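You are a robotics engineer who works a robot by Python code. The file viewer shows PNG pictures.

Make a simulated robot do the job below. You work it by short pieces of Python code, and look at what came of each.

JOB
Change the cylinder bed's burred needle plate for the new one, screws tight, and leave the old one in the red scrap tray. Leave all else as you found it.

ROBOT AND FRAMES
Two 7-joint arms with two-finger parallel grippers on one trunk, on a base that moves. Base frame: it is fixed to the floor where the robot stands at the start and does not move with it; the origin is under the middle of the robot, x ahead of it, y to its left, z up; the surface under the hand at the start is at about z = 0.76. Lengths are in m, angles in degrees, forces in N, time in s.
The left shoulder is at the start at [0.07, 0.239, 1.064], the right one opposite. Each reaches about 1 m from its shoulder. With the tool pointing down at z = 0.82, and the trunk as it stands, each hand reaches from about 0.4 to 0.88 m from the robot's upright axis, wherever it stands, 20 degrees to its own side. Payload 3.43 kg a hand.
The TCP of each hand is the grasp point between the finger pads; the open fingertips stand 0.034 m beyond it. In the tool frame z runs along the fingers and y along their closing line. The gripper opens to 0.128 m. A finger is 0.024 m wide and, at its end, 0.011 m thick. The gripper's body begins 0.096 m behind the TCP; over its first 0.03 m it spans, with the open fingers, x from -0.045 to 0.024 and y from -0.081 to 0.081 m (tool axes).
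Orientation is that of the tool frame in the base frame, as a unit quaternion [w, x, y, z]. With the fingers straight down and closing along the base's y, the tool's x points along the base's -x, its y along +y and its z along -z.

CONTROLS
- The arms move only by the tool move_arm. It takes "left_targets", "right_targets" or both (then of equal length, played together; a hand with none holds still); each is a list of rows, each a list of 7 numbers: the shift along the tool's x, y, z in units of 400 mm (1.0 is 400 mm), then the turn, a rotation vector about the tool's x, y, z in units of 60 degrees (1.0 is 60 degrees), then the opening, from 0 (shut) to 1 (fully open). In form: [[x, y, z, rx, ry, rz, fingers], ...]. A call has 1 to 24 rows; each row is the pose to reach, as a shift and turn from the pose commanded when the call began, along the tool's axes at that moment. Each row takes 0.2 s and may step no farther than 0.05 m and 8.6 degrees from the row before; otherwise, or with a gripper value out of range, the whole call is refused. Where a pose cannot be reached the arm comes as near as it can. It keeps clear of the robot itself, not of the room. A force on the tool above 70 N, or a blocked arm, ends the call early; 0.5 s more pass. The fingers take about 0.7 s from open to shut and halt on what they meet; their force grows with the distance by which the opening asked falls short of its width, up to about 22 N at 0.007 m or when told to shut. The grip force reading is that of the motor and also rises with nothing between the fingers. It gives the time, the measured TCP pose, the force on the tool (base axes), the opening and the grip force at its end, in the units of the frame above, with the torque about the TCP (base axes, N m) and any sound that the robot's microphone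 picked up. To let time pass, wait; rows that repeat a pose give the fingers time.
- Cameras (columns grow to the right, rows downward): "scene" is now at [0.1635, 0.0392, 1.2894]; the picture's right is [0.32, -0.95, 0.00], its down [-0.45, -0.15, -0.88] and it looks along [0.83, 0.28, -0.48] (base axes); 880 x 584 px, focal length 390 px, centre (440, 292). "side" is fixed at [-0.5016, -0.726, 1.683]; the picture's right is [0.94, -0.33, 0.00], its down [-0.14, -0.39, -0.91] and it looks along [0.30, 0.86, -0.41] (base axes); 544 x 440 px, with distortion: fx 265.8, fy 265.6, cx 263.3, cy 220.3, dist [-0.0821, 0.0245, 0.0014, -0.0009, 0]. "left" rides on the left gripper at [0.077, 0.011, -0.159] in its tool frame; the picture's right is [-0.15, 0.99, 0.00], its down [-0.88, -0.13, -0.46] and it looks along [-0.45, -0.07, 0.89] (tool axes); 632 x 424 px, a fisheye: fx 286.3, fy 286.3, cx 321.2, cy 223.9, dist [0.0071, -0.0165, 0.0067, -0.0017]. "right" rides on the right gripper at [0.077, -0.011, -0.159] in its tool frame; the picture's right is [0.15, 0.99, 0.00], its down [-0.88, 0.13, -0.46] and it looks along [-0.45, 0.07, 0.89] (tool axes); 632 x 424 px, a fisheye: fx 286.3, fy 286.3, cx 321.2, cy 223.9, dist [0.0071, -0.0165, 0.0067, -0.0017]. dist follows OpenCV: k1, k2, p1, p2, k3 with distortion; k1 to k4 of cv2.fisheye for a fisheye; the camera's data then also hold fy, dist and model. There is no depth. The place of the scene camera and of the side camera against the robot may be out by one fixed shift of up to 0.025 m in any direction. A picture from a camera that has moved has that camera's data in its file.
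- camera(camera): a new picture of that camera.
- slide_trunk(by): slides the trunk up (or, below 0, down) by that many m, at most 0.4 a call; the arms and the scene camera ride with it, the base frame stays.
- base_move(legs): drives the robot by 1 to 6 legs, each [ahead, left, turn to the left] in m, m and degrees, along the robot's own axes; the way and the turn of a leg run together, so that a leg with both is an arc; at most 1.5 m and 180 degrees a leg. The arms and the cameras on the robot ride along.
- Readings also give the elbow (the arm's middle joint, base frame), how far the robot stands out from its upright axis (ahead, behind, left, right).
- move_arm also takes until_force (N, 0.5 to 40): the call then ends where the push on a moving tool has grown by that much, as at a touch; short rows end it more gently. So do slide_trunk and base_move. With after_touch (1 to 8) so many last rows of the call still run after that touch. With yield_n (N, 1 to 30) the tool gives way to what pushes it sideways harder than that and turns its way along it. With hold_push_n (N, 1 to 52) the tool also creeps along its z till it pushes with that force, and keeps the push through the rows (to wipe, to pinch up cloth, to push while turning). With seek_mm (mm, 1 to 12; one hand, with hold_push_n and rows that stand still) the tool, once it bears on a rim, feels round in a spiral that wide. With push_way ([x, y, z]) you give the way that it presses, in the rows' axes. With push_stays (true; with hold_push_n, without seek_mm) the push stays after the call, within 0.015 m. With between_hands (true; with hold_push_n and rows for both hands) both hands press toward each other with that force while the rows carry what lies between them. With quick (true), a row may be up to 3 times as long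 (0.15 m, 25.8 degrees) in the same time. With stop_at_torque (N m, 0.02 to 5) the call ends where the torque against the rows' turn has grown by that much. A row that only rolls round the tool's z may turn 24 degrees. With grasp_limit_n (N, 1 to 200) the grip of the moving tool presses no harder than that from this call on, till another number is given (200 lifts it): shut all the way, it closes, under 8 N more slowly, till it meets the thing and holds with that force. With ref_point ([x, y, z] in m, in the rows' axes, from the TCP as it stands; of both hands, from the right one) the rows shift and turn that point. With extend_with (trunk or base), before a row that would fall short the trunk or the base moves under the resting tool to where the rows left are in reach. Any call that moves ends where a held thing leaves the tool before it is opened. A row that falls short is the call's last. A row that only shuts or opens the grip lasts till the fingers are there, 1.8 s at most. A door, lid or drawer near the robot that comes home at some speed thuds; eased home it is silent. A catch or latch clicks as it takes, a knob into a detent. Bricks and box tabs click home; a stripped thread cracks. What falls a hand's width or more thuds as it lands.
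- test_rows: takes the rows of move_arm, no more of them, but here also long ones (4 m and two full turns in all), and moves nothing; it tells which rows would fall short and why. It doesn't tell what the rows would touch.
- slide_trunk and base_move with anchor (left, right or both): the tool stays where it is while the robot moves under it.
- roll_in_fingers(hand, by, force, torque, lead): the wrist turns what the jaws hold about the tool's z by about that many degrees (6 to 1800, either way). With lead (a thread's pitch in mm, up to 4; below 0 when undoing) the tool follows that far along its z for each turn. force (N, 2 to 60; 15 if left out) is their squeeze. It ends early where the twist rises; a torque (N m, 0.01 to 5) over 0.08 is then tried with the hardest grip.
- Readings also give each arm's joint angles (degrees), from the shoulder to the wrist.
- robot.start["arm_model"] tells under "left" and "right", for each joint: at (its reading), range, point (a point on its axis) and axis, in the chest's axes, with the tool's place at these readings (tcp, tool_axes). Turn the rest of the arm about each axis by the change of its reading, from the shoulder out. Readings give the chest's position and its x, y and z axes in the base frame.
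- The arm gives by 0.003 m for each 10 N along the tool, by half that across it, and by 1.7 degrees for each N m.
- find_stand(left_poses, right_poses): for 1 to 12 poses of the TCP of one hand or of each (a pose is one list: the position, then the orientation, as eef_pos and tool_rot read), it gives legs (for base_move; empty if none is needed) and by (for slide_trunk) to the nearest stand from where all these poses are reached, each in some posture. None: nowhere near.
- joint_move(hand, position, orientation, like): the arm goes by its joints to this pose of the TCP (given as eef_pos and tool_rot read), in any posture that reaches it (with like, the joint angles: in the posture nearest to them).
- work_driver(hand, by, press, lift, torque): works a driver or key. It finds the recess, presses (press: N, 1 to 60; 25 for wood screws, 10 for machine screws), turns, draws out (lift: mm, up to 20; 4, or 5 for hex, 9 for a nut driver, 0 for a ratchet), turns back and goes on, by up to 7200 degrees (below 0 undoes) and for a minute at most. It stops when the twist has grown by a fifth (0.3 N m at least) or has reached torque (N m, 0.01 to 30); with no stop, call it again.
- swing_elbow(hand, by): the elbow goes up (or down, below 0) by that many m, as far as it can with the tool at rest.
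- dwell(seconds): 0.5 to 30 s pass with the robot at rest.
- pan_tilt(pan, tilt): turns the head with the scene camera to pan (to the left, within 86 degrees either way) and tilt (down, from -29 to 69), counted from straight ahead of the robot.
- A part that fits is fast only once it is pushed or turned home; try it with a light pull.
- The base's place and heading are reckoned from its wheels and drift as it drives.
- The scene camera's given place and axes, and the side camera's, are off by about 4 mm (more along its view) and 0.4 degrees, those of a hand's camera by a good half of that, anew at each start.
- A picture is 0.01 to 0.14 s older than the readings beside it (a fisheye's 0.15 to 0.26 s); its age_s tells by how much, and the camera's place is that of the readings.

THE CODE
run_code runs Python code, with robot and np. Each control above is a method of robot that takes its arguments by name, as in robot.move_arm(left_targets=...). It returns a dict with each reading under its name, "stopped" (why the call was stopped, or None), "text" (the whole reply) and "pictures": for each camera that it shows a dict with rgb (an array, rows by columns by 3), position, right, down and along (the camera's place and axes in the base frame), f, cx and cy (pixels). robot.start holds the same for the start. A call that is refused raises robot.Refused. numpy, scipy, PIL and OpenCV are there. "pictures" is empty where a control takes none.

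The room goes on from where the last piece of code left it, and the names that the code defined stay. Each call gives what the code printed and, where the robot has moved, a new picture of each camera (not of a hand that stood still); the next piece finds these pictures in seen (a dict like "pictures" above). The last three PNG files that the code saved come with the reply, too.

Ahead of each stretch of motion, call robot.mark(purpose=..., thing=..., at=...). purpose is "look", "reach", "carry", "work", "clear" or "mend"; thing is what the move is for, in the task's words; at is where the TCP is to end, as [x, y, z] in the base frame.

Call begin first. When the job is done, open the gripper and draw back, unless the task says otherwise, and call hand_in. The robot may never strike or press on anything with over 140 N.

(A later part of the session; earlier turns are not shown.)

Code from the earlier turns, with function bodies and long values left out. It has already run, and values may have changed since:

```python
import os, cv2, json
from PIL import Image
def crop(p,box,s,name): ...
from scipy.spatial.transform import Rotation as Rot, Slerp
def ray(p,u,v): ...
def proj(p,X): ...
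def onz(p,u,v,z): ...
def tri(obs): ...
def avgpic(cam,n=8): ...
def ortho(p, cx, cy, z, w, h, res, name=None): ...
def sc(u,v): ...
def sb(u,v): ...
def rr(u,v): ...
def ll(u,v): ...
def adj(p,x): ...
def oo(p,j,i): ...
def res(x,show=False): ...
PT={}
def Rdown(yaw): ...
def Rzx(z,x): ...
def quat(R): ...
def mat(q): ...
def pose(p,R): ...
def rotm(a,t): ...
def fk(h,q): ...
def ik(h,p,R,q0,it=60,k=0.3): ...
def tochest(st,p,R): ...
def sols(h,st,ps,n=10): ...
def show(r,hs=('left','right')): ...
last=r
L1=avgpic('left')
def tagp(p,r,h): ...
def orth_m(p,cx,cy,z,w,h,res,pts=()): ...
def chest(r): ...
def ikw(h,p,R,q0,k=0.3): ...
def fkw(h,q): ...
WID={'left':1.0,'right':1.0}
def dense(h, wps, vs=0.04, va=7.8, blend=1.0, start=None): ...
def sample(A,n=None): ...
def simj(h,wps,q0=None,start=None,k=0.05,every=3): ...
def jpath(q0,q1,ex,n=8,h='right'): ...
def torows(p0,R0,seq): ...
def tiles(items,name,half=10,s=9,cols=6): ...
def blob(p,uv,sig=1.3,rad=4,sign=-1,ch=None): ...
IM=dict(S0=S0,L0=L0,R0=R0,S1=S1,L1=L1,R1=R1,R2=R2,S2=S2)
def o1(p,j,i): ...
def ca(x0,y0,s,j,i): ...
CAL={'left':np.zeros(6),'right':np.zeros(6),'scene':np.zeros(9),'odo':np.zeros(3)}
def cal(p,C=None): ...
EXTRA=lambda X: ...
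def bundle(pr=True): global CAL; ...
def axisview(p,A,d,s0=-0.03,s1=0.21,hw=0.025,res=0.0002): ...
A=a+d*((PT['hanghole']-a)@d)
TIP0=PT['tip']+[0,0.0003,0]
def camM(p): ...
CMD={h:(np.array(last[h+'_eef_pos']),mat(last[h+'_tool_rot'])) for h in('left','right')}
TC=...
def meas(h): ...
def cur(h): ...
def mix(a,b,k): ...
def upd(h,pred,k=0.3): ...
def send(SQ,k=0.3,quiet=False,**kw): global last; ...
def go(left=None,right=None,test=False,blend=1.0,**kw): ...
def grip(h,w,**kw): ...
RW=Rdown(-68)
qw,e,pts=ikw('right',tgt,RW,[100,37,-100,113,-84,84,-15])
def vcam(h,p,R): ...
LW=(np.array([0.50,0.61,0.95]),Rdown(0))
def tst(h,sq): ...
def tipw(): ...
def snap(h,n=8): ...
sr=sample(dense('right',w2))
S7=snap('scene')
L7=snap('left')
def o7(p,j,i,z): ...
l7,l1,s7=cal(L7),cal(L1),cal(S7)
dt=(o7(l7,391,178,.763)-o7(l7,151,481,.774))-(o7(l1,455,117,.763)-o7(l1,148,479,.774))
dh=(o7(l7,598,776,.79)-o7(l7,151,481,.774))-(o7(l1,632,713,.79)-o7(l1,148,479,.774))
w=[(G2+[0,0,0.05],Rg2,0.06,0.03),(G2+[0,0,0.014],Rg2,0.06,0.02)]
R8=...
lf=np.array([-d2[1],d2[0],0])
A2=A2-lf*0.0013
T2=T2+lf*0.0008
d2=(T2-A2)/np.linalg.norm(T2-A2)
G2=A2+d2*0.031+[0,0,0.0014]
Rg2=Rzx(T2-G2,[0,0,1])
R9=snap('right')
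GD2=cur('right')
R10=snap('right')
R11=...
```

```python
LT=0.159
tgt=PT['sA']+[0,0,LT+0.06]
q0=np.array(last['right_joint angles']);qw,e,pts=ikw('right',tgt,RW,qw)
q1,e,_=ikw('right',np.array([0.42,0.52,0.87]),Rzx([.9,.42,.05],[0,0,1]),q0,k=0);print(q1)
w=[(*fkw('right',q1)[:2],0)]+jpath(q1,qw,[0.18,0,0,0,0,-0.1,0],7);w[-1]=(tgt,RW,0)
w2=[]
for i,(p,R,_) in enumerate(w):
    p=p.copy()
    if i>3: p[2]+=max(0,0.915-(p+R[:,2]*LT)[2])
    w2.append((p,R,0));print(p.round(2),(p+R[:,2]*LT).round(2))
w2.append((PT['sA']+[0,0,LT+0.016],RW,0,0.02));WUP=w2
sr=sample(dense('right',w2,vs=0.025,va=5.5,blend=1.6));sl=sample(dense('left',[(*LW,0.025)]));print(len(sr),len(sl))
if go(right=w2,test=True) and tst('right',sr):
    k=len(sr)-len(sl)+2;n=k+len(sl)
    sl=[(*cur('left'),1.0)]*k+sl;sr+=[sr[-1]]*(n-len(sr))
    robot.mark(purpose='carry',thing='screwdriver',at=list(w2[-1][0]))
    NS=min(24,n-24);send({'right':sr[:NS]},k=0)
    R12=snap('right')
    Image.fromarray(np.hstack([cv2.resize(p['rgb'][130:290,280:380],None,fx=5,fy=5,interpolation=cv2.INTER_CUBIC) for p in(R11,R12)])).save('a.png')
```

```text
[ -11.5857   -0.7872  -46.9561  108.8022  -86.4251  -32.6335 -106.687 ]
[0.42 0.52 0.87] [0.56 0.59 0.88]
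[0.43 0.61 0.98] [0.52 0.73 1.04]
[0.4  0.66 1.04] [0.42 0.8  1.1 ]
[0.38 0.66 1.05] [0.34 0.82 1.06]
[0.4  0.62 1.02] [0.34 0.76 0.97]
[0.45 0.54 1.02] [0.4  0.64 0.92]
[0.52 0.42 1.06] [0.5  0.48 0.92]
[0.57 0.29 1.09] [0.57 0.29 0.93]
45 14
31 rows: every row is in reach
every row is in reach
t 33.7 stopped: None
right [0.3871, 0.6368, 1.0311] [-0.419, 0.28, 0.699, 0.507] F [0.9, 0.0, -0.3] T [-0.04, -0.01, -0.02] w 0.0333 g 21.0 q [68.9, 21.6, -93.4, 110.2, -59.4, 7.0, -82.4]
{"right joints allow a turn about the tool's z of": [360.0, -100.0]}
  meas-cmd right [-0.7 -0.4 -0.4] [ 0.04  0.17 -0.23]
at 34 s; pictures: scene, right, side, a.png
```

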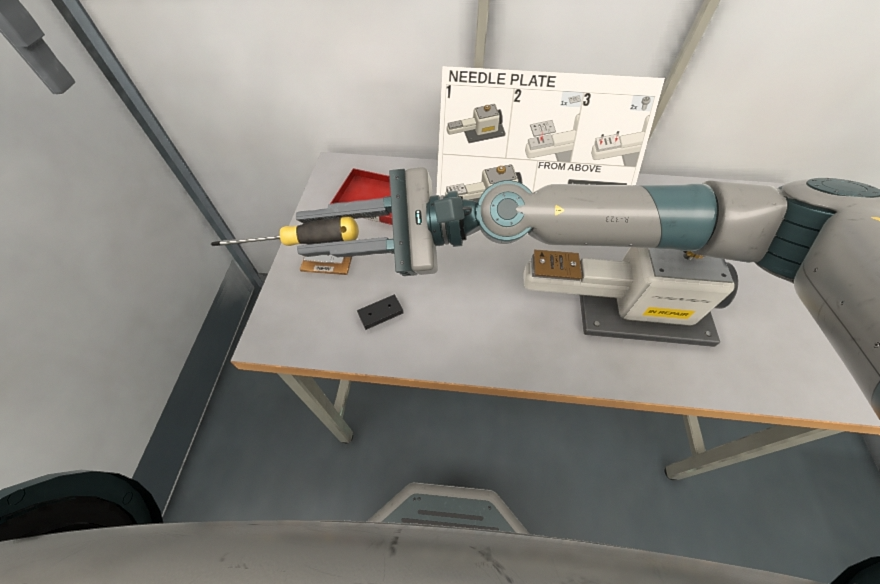

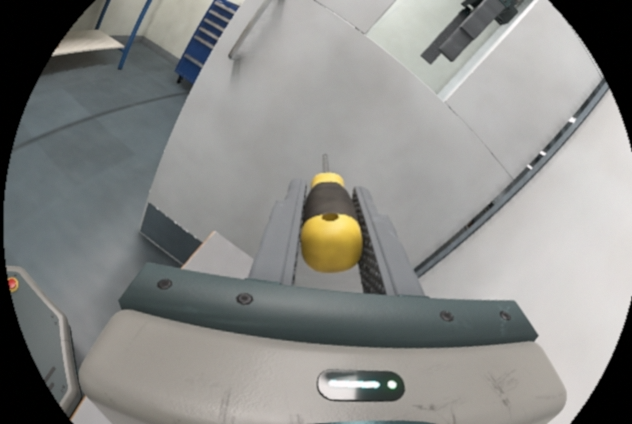

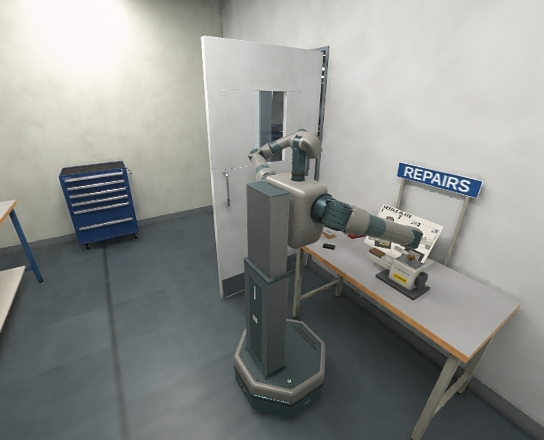

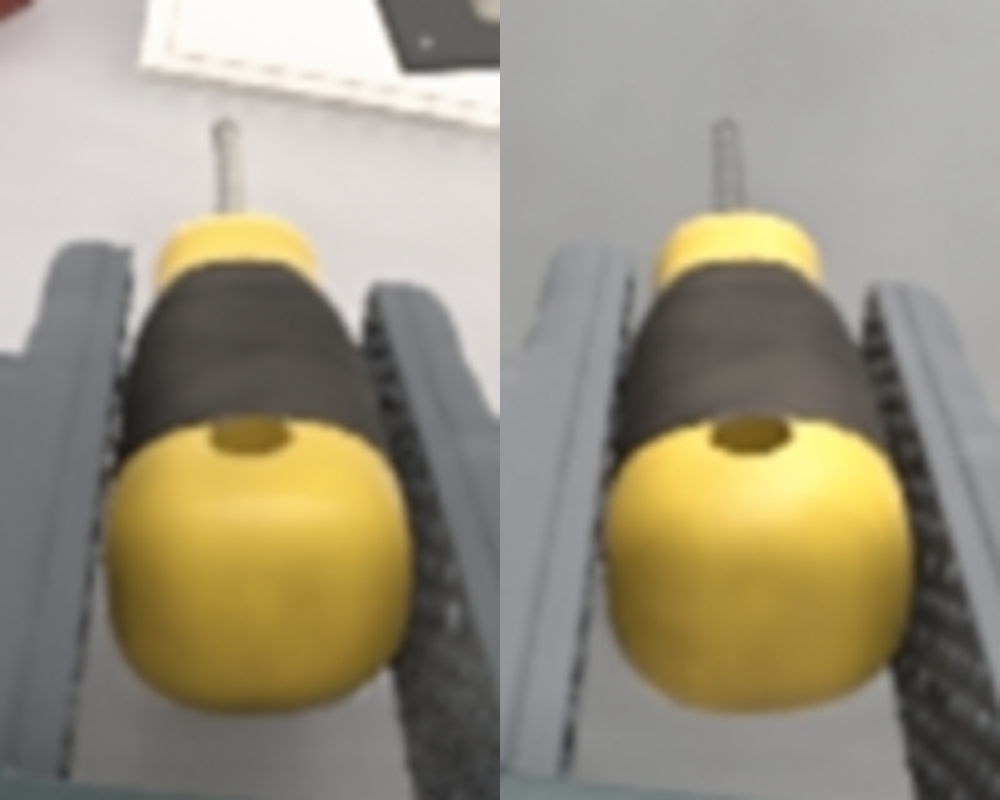

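```python
L12=snap('left');S12=snap('scene')
if tst('right',sr[NS:]):
    send({'left':sl[NS:],'right':sr[NS:]})
    R6=snap('right');L6=snap('left');S6=snap('scene')
    tiles([(k+n,p,proj(cal(p),X)) for k,X in(('sA',PT['sA']),('tip',tipw())) for n,p in(('R',R6),('L',L6),('S',S6))],'a.png',24,9,3)
```

```text
every row is in reach
t 39.7 stopped: None
left [0.4984, 0.6096, 0.9517] [-0.002, -0.001, 1.0, -0.001] F [0.3, 0.0, 0.0] T [0.0, 0.01, -0.02] w 0.0261 g 0.1 q [89.3, 35.7, -98.1, 108.9, 86.7, -82.1, 61.3]
right [0.5713, 0.2893, 1.0445] [-0.004, 0.558, 0.83, 0.001] F [0.9, -0.3, -0.9] T [0.02, -0.05, 0.03] w 0.0333 g 22.3 q [119.8, 32.0, -126.6, 109.6, -70.9, 64.1, -34.9]
{"left joints allow a turn about the tool's z of": [230.0, -110.0], "right joints allow a turn about the tool's z of": [210.0, -140.0]}
  meas-cmd left [-1.6 -0.4  1.7] [-0.11  0.23  0.11]
  meas-cmd right [0.4 0.2 0.4] [0.35 0.32 0.17]
at 40 s; pictures: scene, right, left, side, a.png
```

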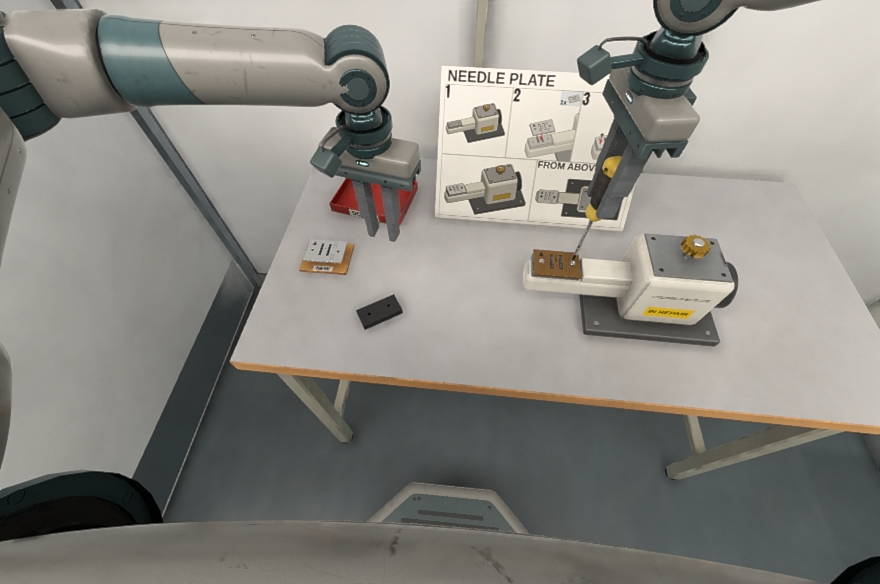

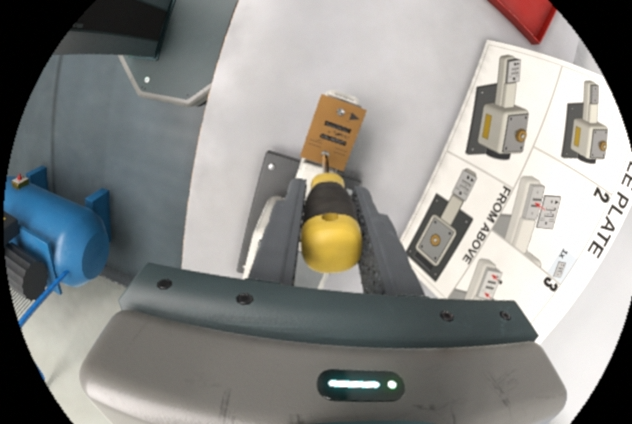

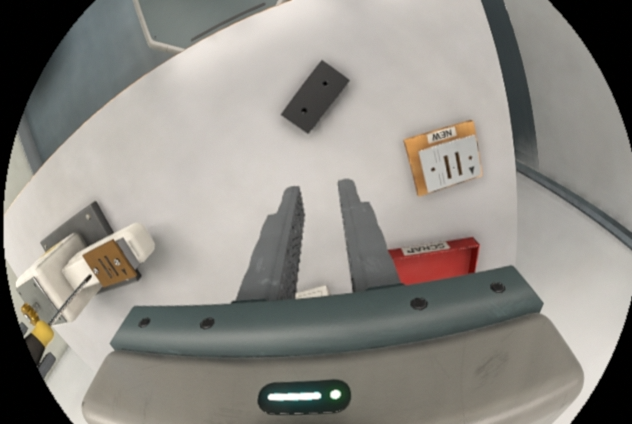

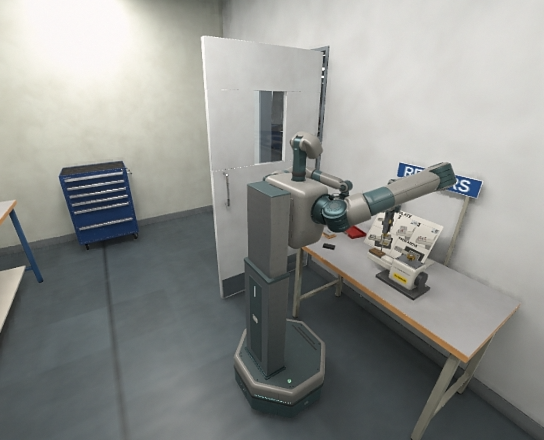

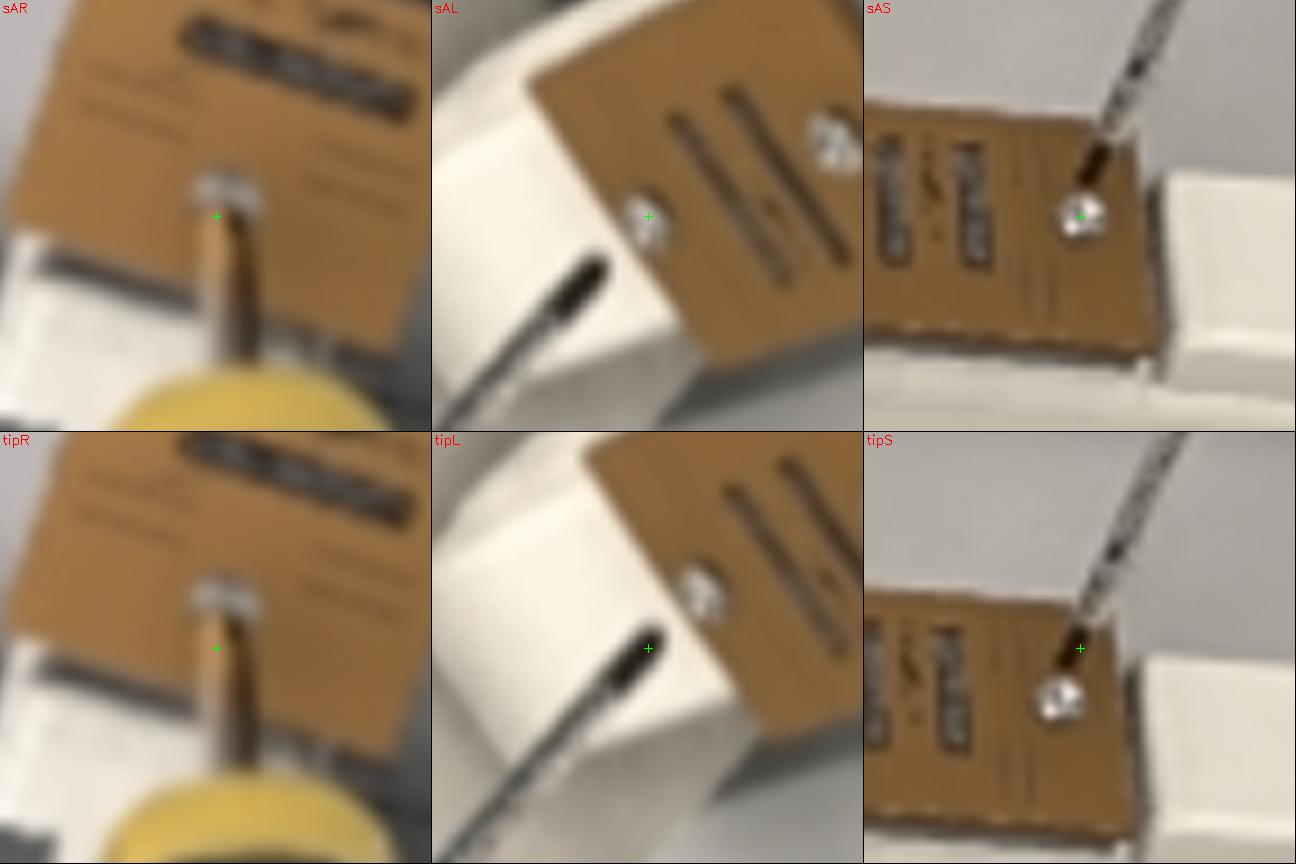

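```python
def reld(X,obs):
    A_=[];b=[]
    for p,duv,wt in obs:
        c=cal(p);J=np.array([(proj(c,X+1e-3*e)-proj(c,X))/1e-3 for e in np.eye(3)]).T
        A_.append(J*np.array(wt)[:,None]);b+=list(np.array(duv)*wt)
    A_=np.vstack(A_);x=np.linalg.lstsq(A_,np.array(b),rcond=None)[0];print('delta mm',(x*1000).round(2),'res',(A_@x-b).round(2));return x
dl=reld(PT['sA'],[(L6,(-4.7,4.4),(1,1)),(S6,(.45,-3.2),(1,1)),(R6,(0,1.4),(1,.5))])
reld(PT['sA'],[(L6,(-4.7,4.4),(1,1)),(S6,(.45,-3.2),(1,1))])
def vline(ps,X,name,half=16,s=13):
    ims=[]
    for p,off in ps:
        c=cal(p);u,v=proj(c,X)+off;im=cv2.warpAffine(p['rgb'],np.array([[s,0,(half-u)*s],[0,s,(half-v)*s]],float),(2*half*s,2*half*s),flags=cv2.INTER_CUBIC)
        for z in np.arange(0,.06,.005):
            uv=(proj(c,X+[0,0,z])+off-[u,v]+half)*s;cv2.circle(im,(int(uv[0]),int(uv[1])),2,(0,255,0),-1)
        ims.append(im)
    Image.fromarray(np.hstack(ims)).save(name)
vline([(R6,[1.1,-1.9]),(L6,[0,.2]),(S6,[.2,-.1])],PT['sA'],'a.png')
```

```text
delta mm [-1.28  1.53 11.9 ] res [ 0.32 -0.31  0.48 -0.61 -0.19 -0.37]
delta mm [-1.95  2.03 12.48] res [ 0.09 -0.5   0.23 -0.58]
at 40 s; pictures: a.png
```

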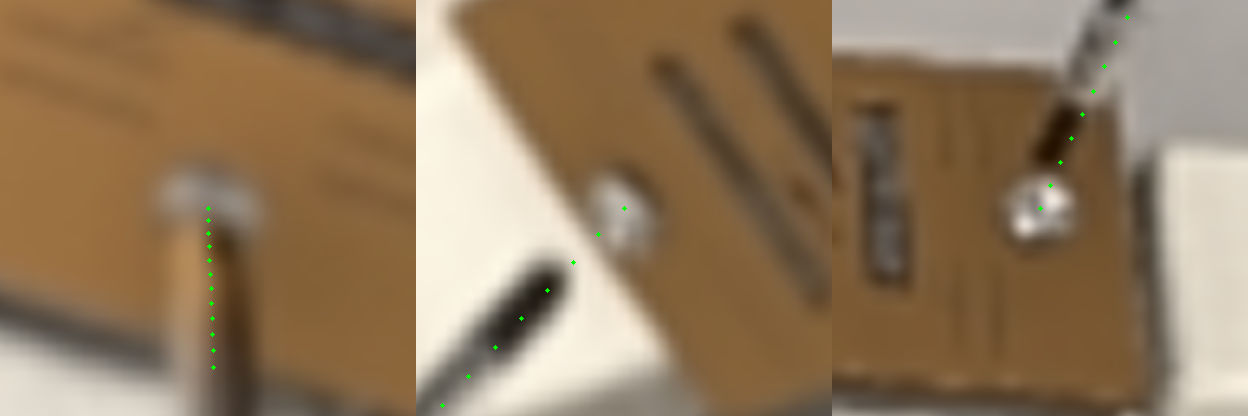

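```python
p,R=cur('right');PA=p+[0.0008,-0.0018,-0.006]
robot.mark(purpose='work',thing='inner needle plate screw',at=list(PA))
go(right=[(PA,R,0,0.004)],blend=0)
def look3(k):
    global Ra,La,Sa
    Ra=snap('right');La=snap('left');Sa=snap('scene');o='sB' if k=='sA' else 'sA'
    offs=[blob(p,proj(cal(p),PT[o]),2.2,4,1,[-.7,0,1])-proj(cal(p),PT[o]) for p in(Ra,La,Sa)];print(offs)
    vline(list(zip((Ra,La,Sa),offs)),PT[k],'a.png')
look3('sA')
```

```text
t 40.5 stopped: None
right [0.573, 0.2876, 1.0368] [-0.003, 0.558, 0.83, 0.002] F [-0.5, -0.4, -1.5] T [-0.02, 0.0, -0.02] w 0.0333 g 22.0 q [119.2, 32.2, -126.9, 109.7, -71.6, 63.7, -34.8]
{"right joints allow a turn about the tool's z of": [210.0, -140.0]}
  meas-cmd right [ 1.2  0.2 -1.4] [0.28 0.06 0.12]
[array([-0.25,  0.  ]), array([0.25, 1.  ]), array([0., 0.])]
at 40 s; pictures: scene, right, side, a.png
```

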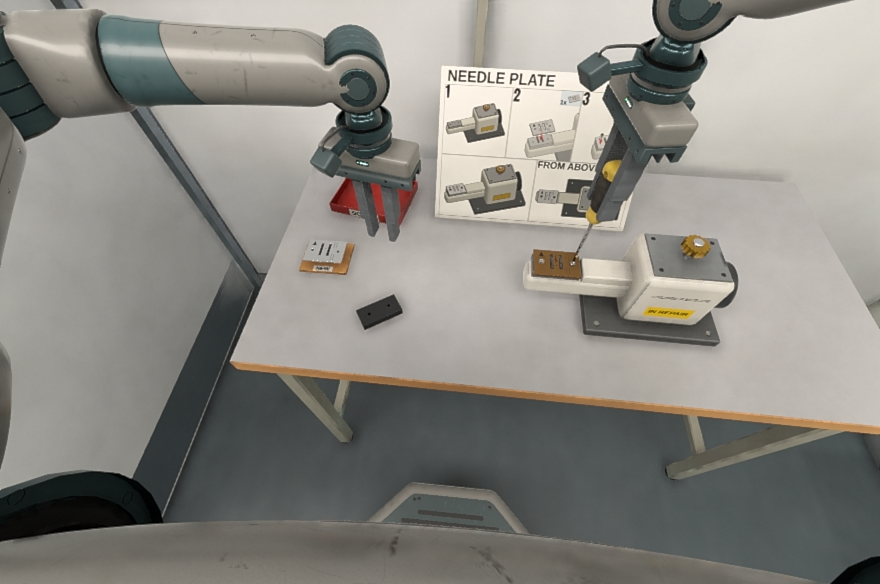

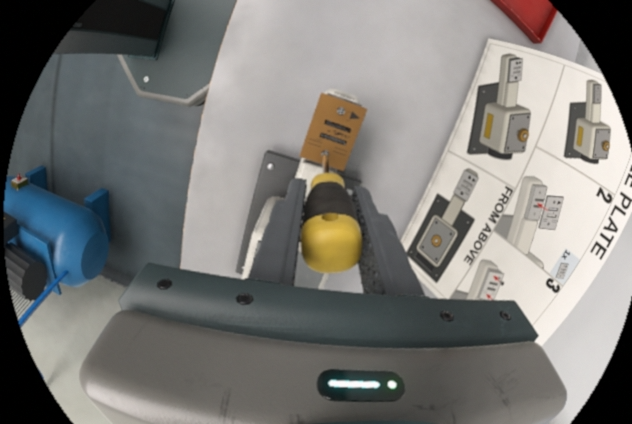

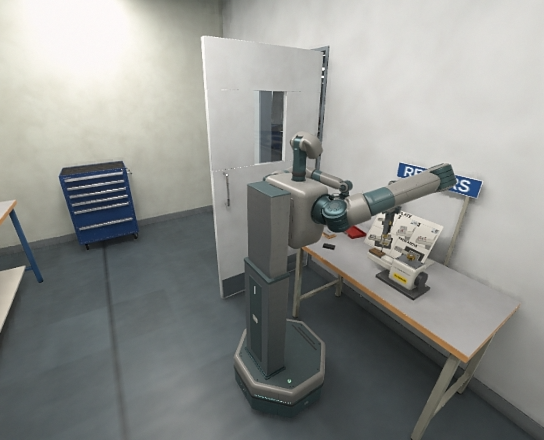

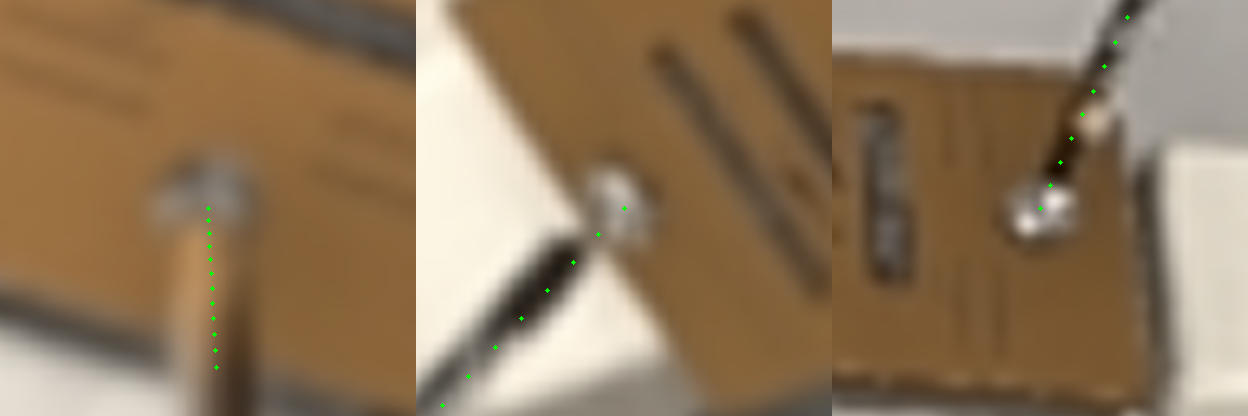

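```python
PA=cur('right');RaA=Ra
r=robot.work_driver(hand='right',by=-720,press=10,lift=4);last=r;show(r,['right']);print(r['text'].split('head pan')[1]);CMD['right']=meas('right')
look3('sA')
```

```text
t 101.4 stopped: None
right [0.57, 0.2873, 1.0378] [0.007, -0.222, 0.975, 0.006] F [0.0, 0.3, -0.7] T [0.03, -0.01, -0.02] w 0.0333 g 22.1 q [94.9, 39.7, -91.9, 110.8, -86.8, 88.9, -122.2]
{'turned': -677.0}
, tilt: [5.1, 56.1]
turned: -677.0
[array([-1.125,  1.   ]), array([0.125, 0.875]), array([0.25, 0.  ])]
at 101 s; pictures: scene, right, side, a.png
```

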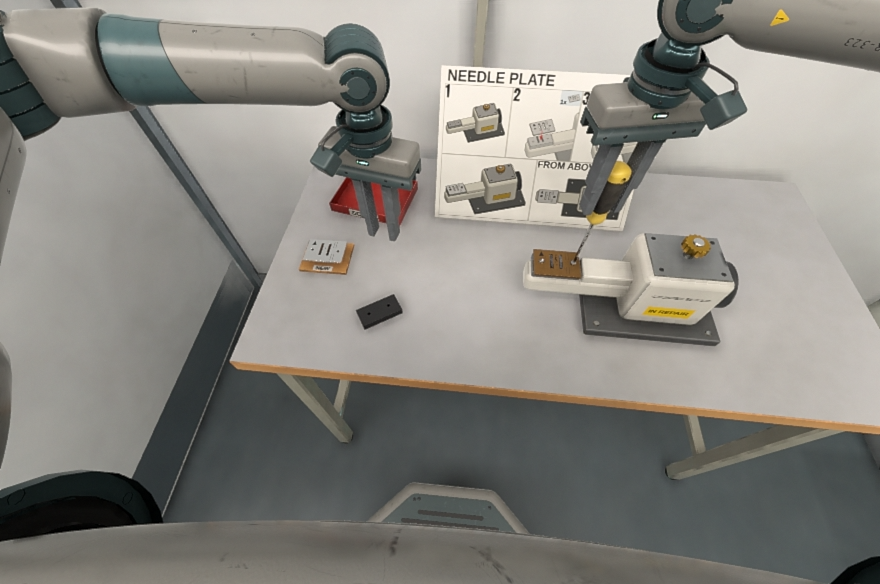

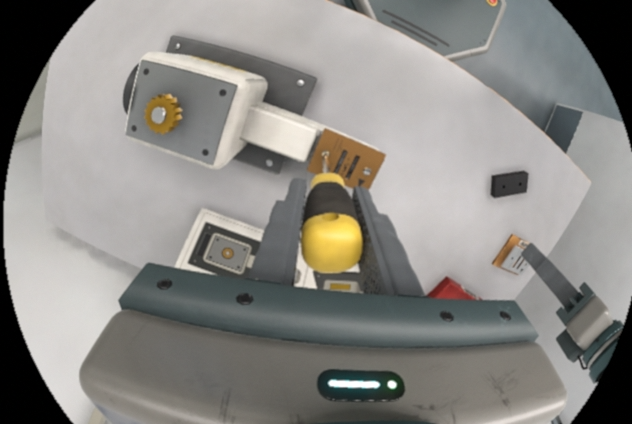

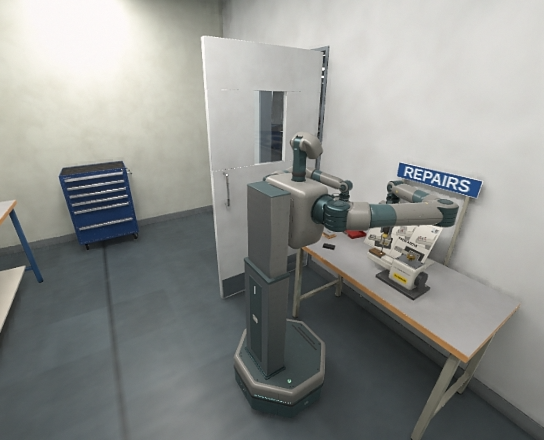

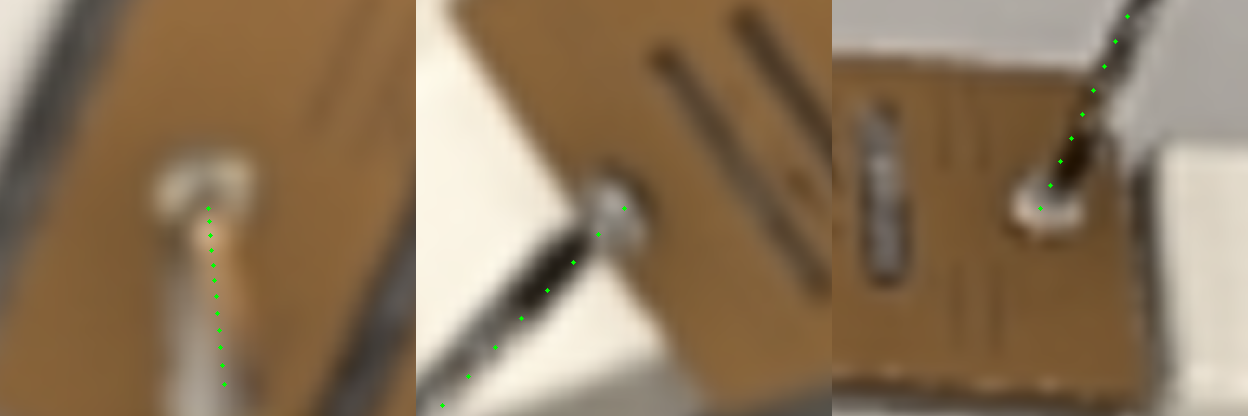

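```python
RaA2=Ra;LaA2=La
p,R=cur('right');PB=PA[0]+PT['sB']-PT['sA']+[-0.0003,0,0]
robot.mark(purpose='work',thing='outer needle plate screw',at=list(PB))
go(right=[(p+[0,0,0.012],R,0,0.012),(PB+[0,0,0.012],PA[1],0),(PB,PA[1],0,0.008)],blend=0.6)
look3('sB')
tiles([(n,p,proj(cal(p),PT['sA'])) for n,p in(('before',L6),('after',La),('before',S6),('after',Sa))],'b.png',10,15,4)
```

```text
t 105.0 stopped: None
right [0.5629, 0.341, 1.0366] [-0.001, 0.557, 0.831, 0.0] F [0.4, 0.5, -1.0] T [0.0, -0.01, 0.01] w 0.0333 g 21.8 q [96.7, 32.1, -94.6, 107.5, -85.0, 87.3, -25.0]
{"right joints allow a turn about the tool's z of": [200.0, -140.0]}
  meas-cmd right [ 1.6  1.  -1.1] [-0.12 -0.02  0.24]
[array([-0.25 , -1.375]), array([-0.875,  1.375]), array([ 0.75 , -0.375])]
at 105 s; pictures: scene, right, side, a.png, b.png
```

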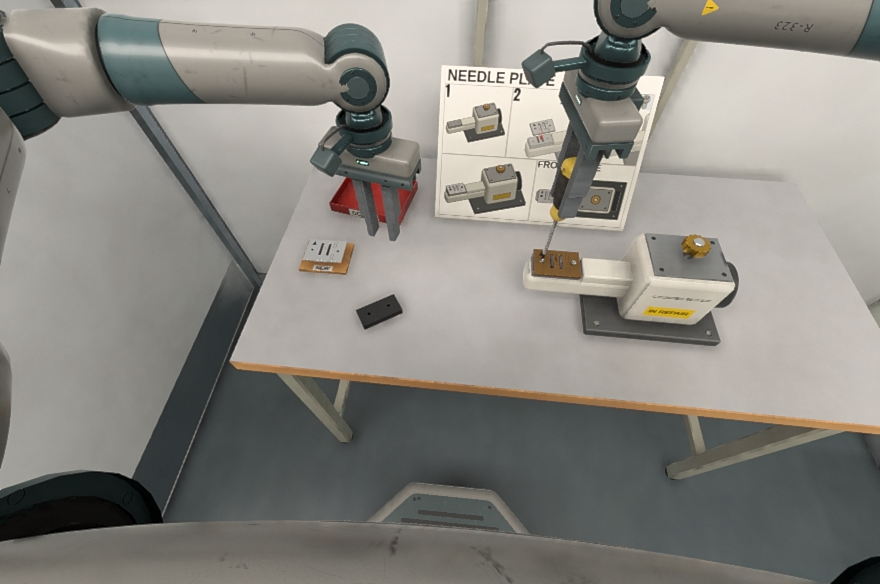

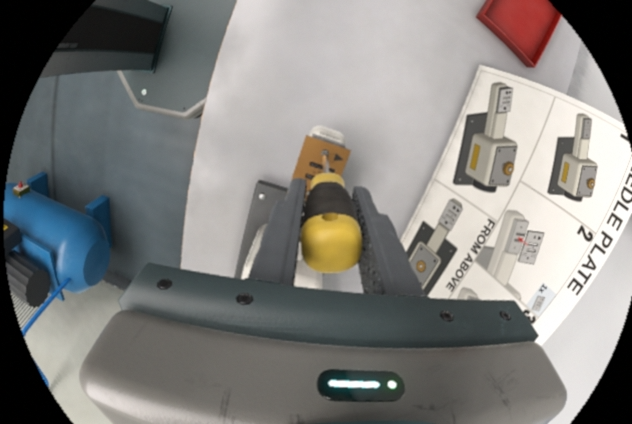

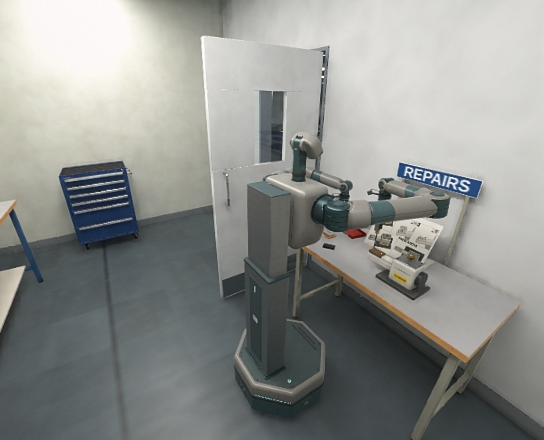

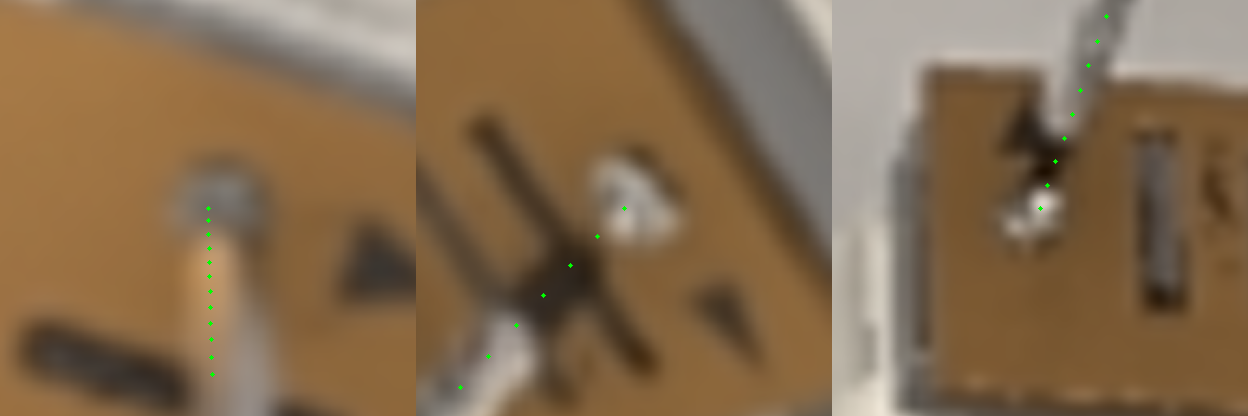

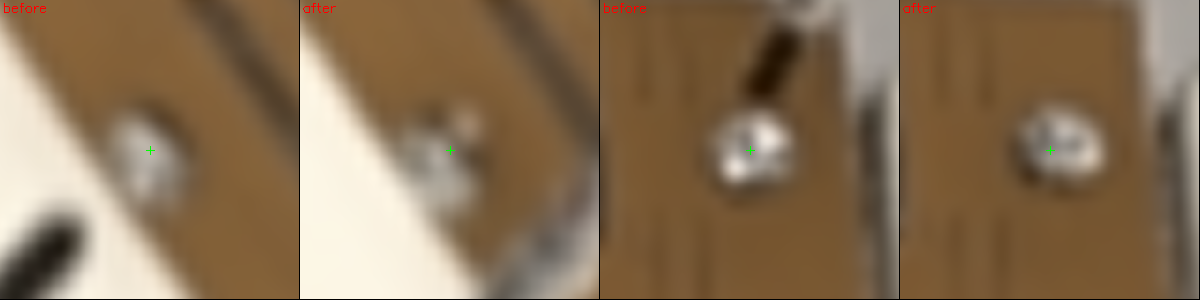

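```python
PB=cur('right');RaB=Ra
r=robot.work_driver(hand='right',by=-450,press=10,lift=4);last=r;show(r,['right']);print(r['text'].split('head pan')[1]);CMD['right']=meas('right')
look3('sB')
```

```text
t 151.4 stopped: None
right [0.5597, 0.3431, 1.0326] [-0.001, 0.99, -0.143, -0.006] F [-0.8, -0.3, -0.8] T [0.04, -0.06, 0.03] w 0.0333 g 22.2 q [92.1, 32.3, -88.8, 107.7, -87.3, 91.4, 104.2]
{'turned': -448.0}
, tilt: [5.1, 56.1]
turned: -448.0
[array([-0.375,  0.25 ]), array([-0.875,  1.25 ]), array([ 0.25 , -0.375])]
at 151 s; pictures: scene, right, side, a.png
```

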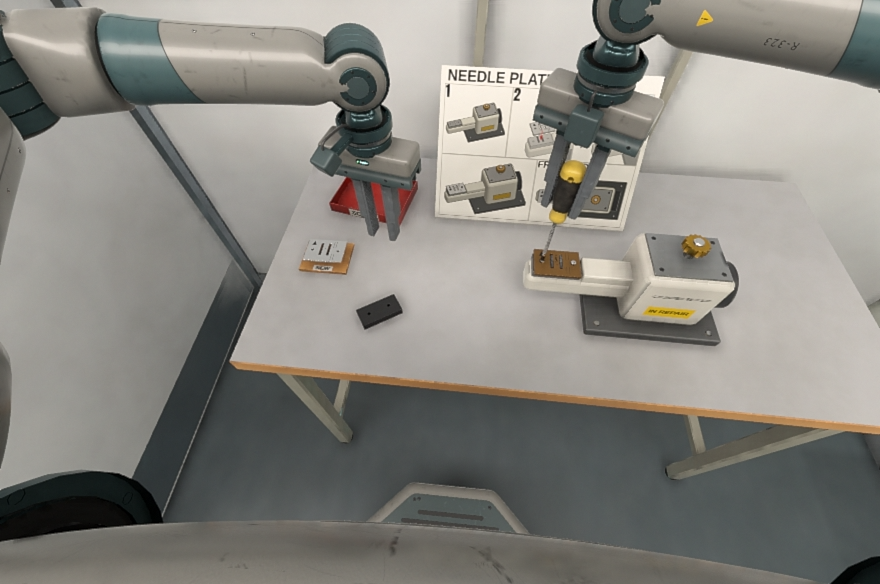

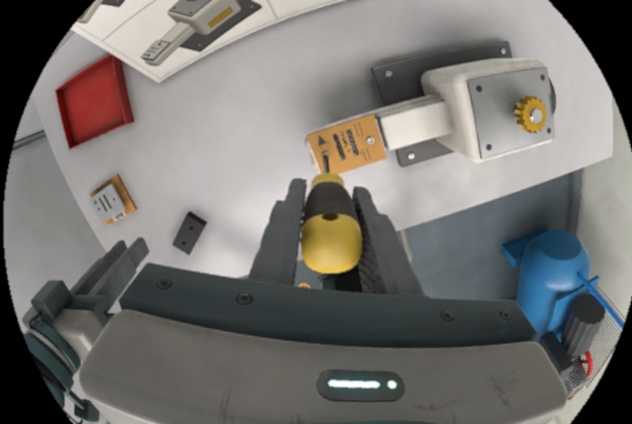

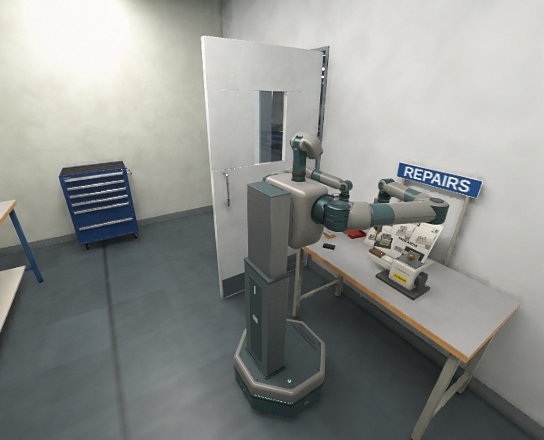

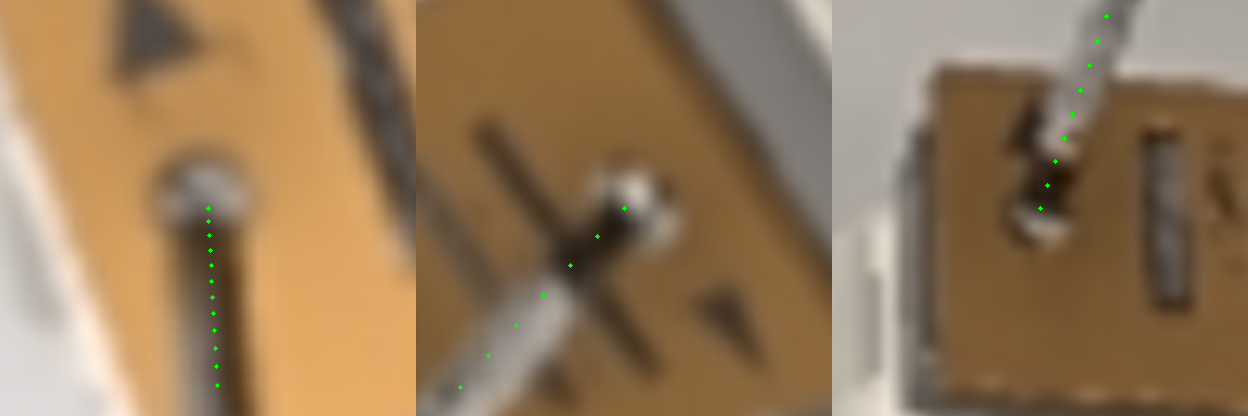

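```python
RaB2=Ra
p,R=cur('right');PARK=(np.array([0.485,0.055,0.97]),Rdown(-50))
wr=[(p+[0,0,0.02],R,0,0.012),(p+[-0.02,-0.01,0.04],None,0,0.025),([0.485,0.12,1.05],Rdown(-85),0),(*PARK,0)]
ZP=0.8655
LB=np.array([*PT['sB'][:2],ZP+0.034+0.02])
wl=[(LB+[-0.01,0.05,0.03],Rdown(-70),0.02),(LB,Rdown(-78),0.02,0.02)]
sr=sample(dense('right',wr,vs=0.025));sl=sample(dense('left',wl));print(len(sr),len(sl))
k=12;n=max(len(sr),k+len(sl));sl=[(*cur('left'),WID['left'])]*k+sl;sl+=[sl[-1]]*(n-len(sl));sr+=[sr[-1]]*(n-len(sr))
print(n,min(np.linalg.norm((a[0]-b[0])[:2]) for a,b in zip(sl,sr)))
if go(right=wr,test=True):
    robot.mark(purpose='reach',thing='outer needle plate screw',at=list(LB-[0,0,0.019]))
    send({'left':sl,'right':sr})
    L13=snap('left');R13=snap('right');S13=snap('scene')
    crop(L13,(250,110,390,240),7,'a.png')
    tiles([(n,p,proj(cal(p),PT['sB'])) for n,p in(('R',R13),('L',L13),('S',S13))],'b.png',36,6,3)
```

```text
24 14
26 0.2734834561723981
24 rows: every row is in reach
t 158.2 stopped: None
left [0.5593, 0.3413, 0.919] [0.0, 0.628, 0.778, -0.003] F [-0.5, -0.5, -0.3] T [0.01, 0.01, 0.02] w 0.02 g 0.1 q [85.5, 0.2, -98.1, 83.3, 86.4, -81.1, -6.4]
right [0.4845, 0.0533, 0.9697] [0.0, 0.424, 0.906, 0.001] F [0.7, -0.2, -0.9] T [-0.02, 0.0, -0.03] w 0.0333 g 21.9 q [79.9, 74.7, -85.6, 130.1, -95.6, 87.6, -62.1]
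{"left joints allow a turn about the tool's z of": [160.0, -180.0], "right joints allow a turn about the tool's z of": [230.0, -110.0]}
  meas-cmd left [-1.  -0.3 -0.5] [-0.27  0.22  0.18]
  meas-cmd right [-0.5 -1.7 -0.3] [ 0.1  -0.05 -0.16]
at 158 s; pictures: scene, right, left, side, a.png, b.png
```

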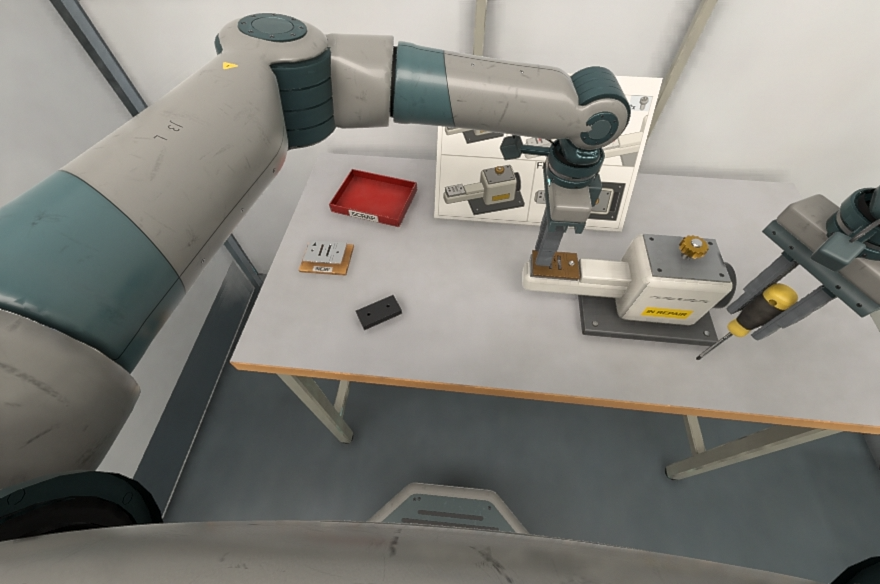

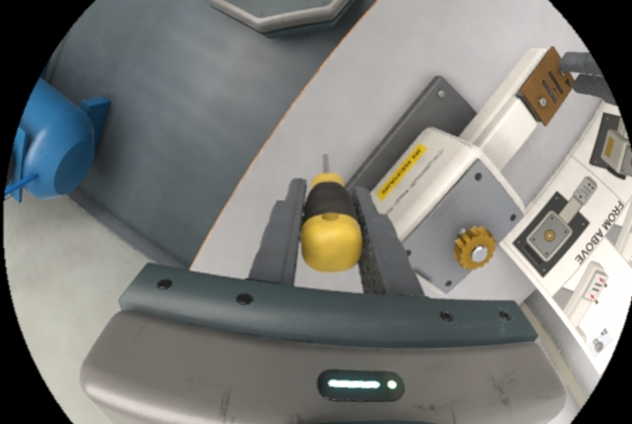

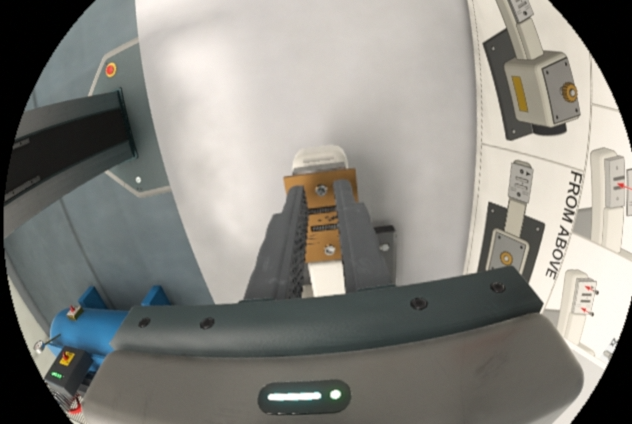

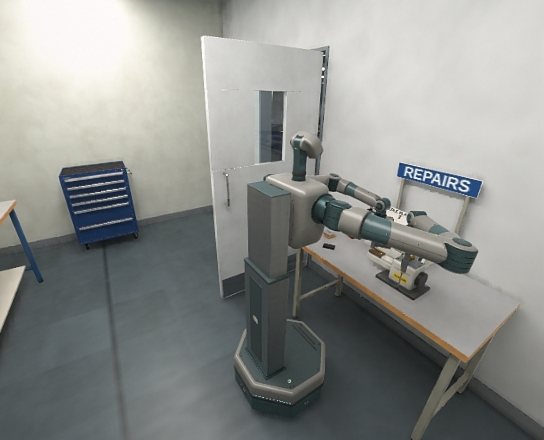

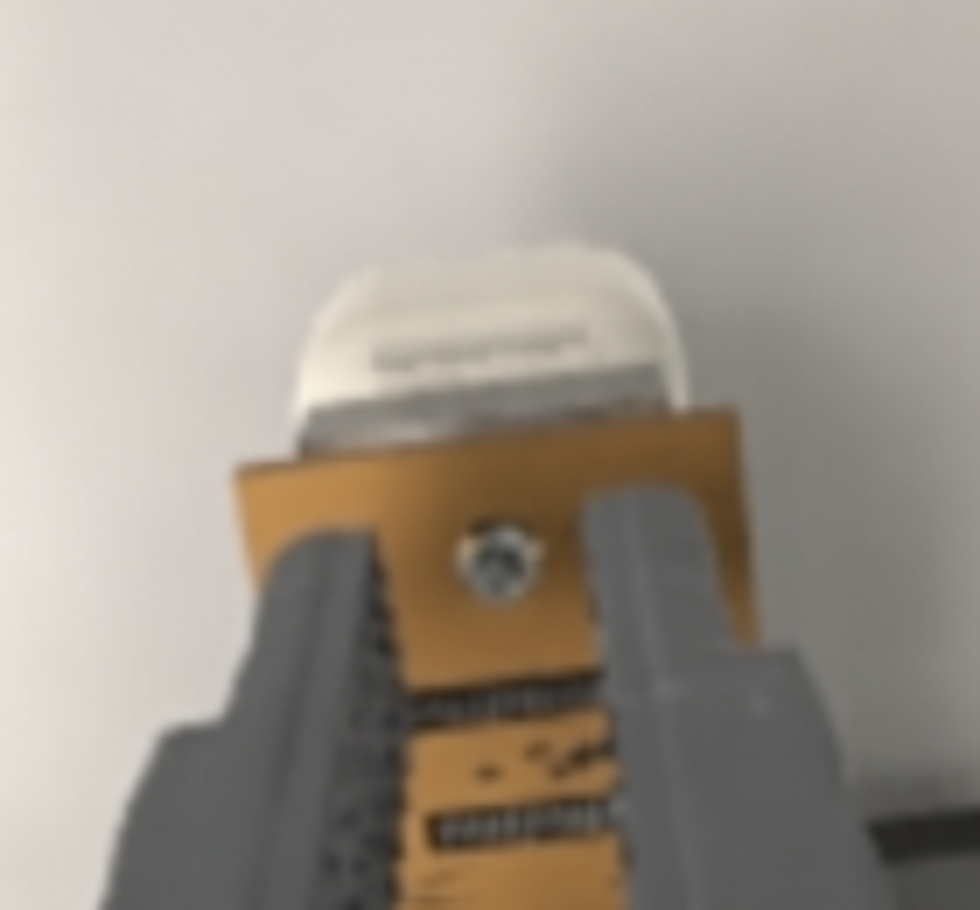

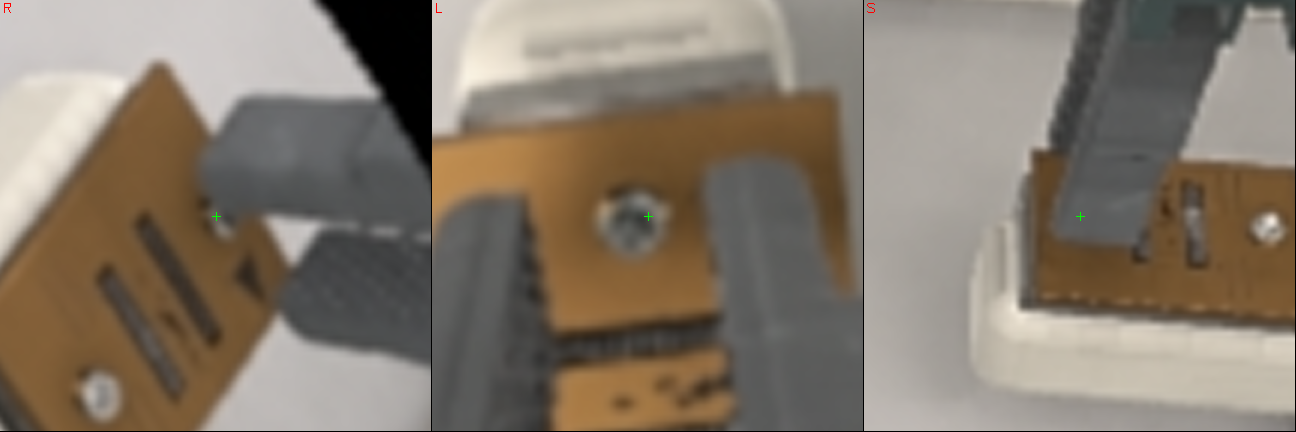

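```python
def fuse(p):
    h=p['h']
    if h=='scene' or 'fused' in p: return p
    Rc_=camM(p)@TC[h][1].T;pc=p['position']-Rc_@TC[h][0]
    t,R=mix((p['tcp'],p['R']),(pc,Rc_),0.5)
    p['tcp'],p['R']=t,R;p['position']=t+R@TC[h][0];p['right'],p['down'],p['along']=(R@TC[h][1]).T;p['fused']=1;return p
IM.update(R6=R6,RaA=RaA,RaA2=RaA2,RaB=RaB,RaB2=RaB2,R13=R13,L6=L6,L13=L13,S6=S6,R8=R8,R11=R11)
for p in IM.values(): fuse(p)
its=[]
for n,w_ in(('L0',.128),('L6',.0261),('L13',.02)):
    p=IM[n]
    for sy in(-1,1): its.append((n,p,proj(cal(p),(lambda c,t:c['position']+camM(c)@Rot.from_rotvec(CAL['left'][3:]).as_matrix().T@(TC['left'][1].T@(t-TC['left'][0])-CAL['left'][:3]))(cal(p),np.array([0,sy*w_/2,.034])))))
print([i[2] for i in its])
tiles(its,'a.png',22,9,3)
def corner(p,uv,w=3):
    g=(p['rgb'].astype(np.float32)@np.array([1,0,-1],np.float32))
    return cv2.cornerSubPix(g,np.array([[uv]],np.float32),(w,w),(-1,-1),(3,30,0.01))[0,0].astype(float)
NEW={}
vis=dict(R6='p1 p2 p3 p4 sB',RaA='p1 p2 p3 p4 sB',RaA2='p1 p2 p4 sB t1 t2 t3 t4 h1 h2',RaB='p1 p4',RaB2='p1 p2 p3 p4 t1 t2 t3 t4 h1 h2',R13='p1 p2 p3 t1 t2 t4',L6='p1 p2 p3 p4 sA sB h1 h2 nA nB ntri',L13='p1 p4',S6='p1 p2 p4 sA sB h1 h2 nA nB t1 t2 t3 t4',R8='h1 h2',R11='h1 h2 nA',R3='h1 h2')
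for n,ks in vis.items():
    for k in ks.split():
        p=IM[n];uv=proj(cal(p),PT[k])
        NEW[k,n]=corner(p,uv,4) if k[0]=='p' else blob(p,uv,2.2,3,1,[-.7,0,1]) if k[0]=='s' else blob(p,uv,2 if k[0]=='t' else 1.5,4)
tiles([(k+' '+n,IM[n],uv) for (k,n),uv in NEW.items()],'b.png',8,8,11)
```

```text
[array([237.0263, 209.2915]), array([410.0384, 186.2218]), array([304.0368, 199.5817]), array([340.3708, 194.7264]), array([308.2491, 199.0042]), array([336.1065, 195.2815])]
at 158 s; pictures: a.png, b.png
```

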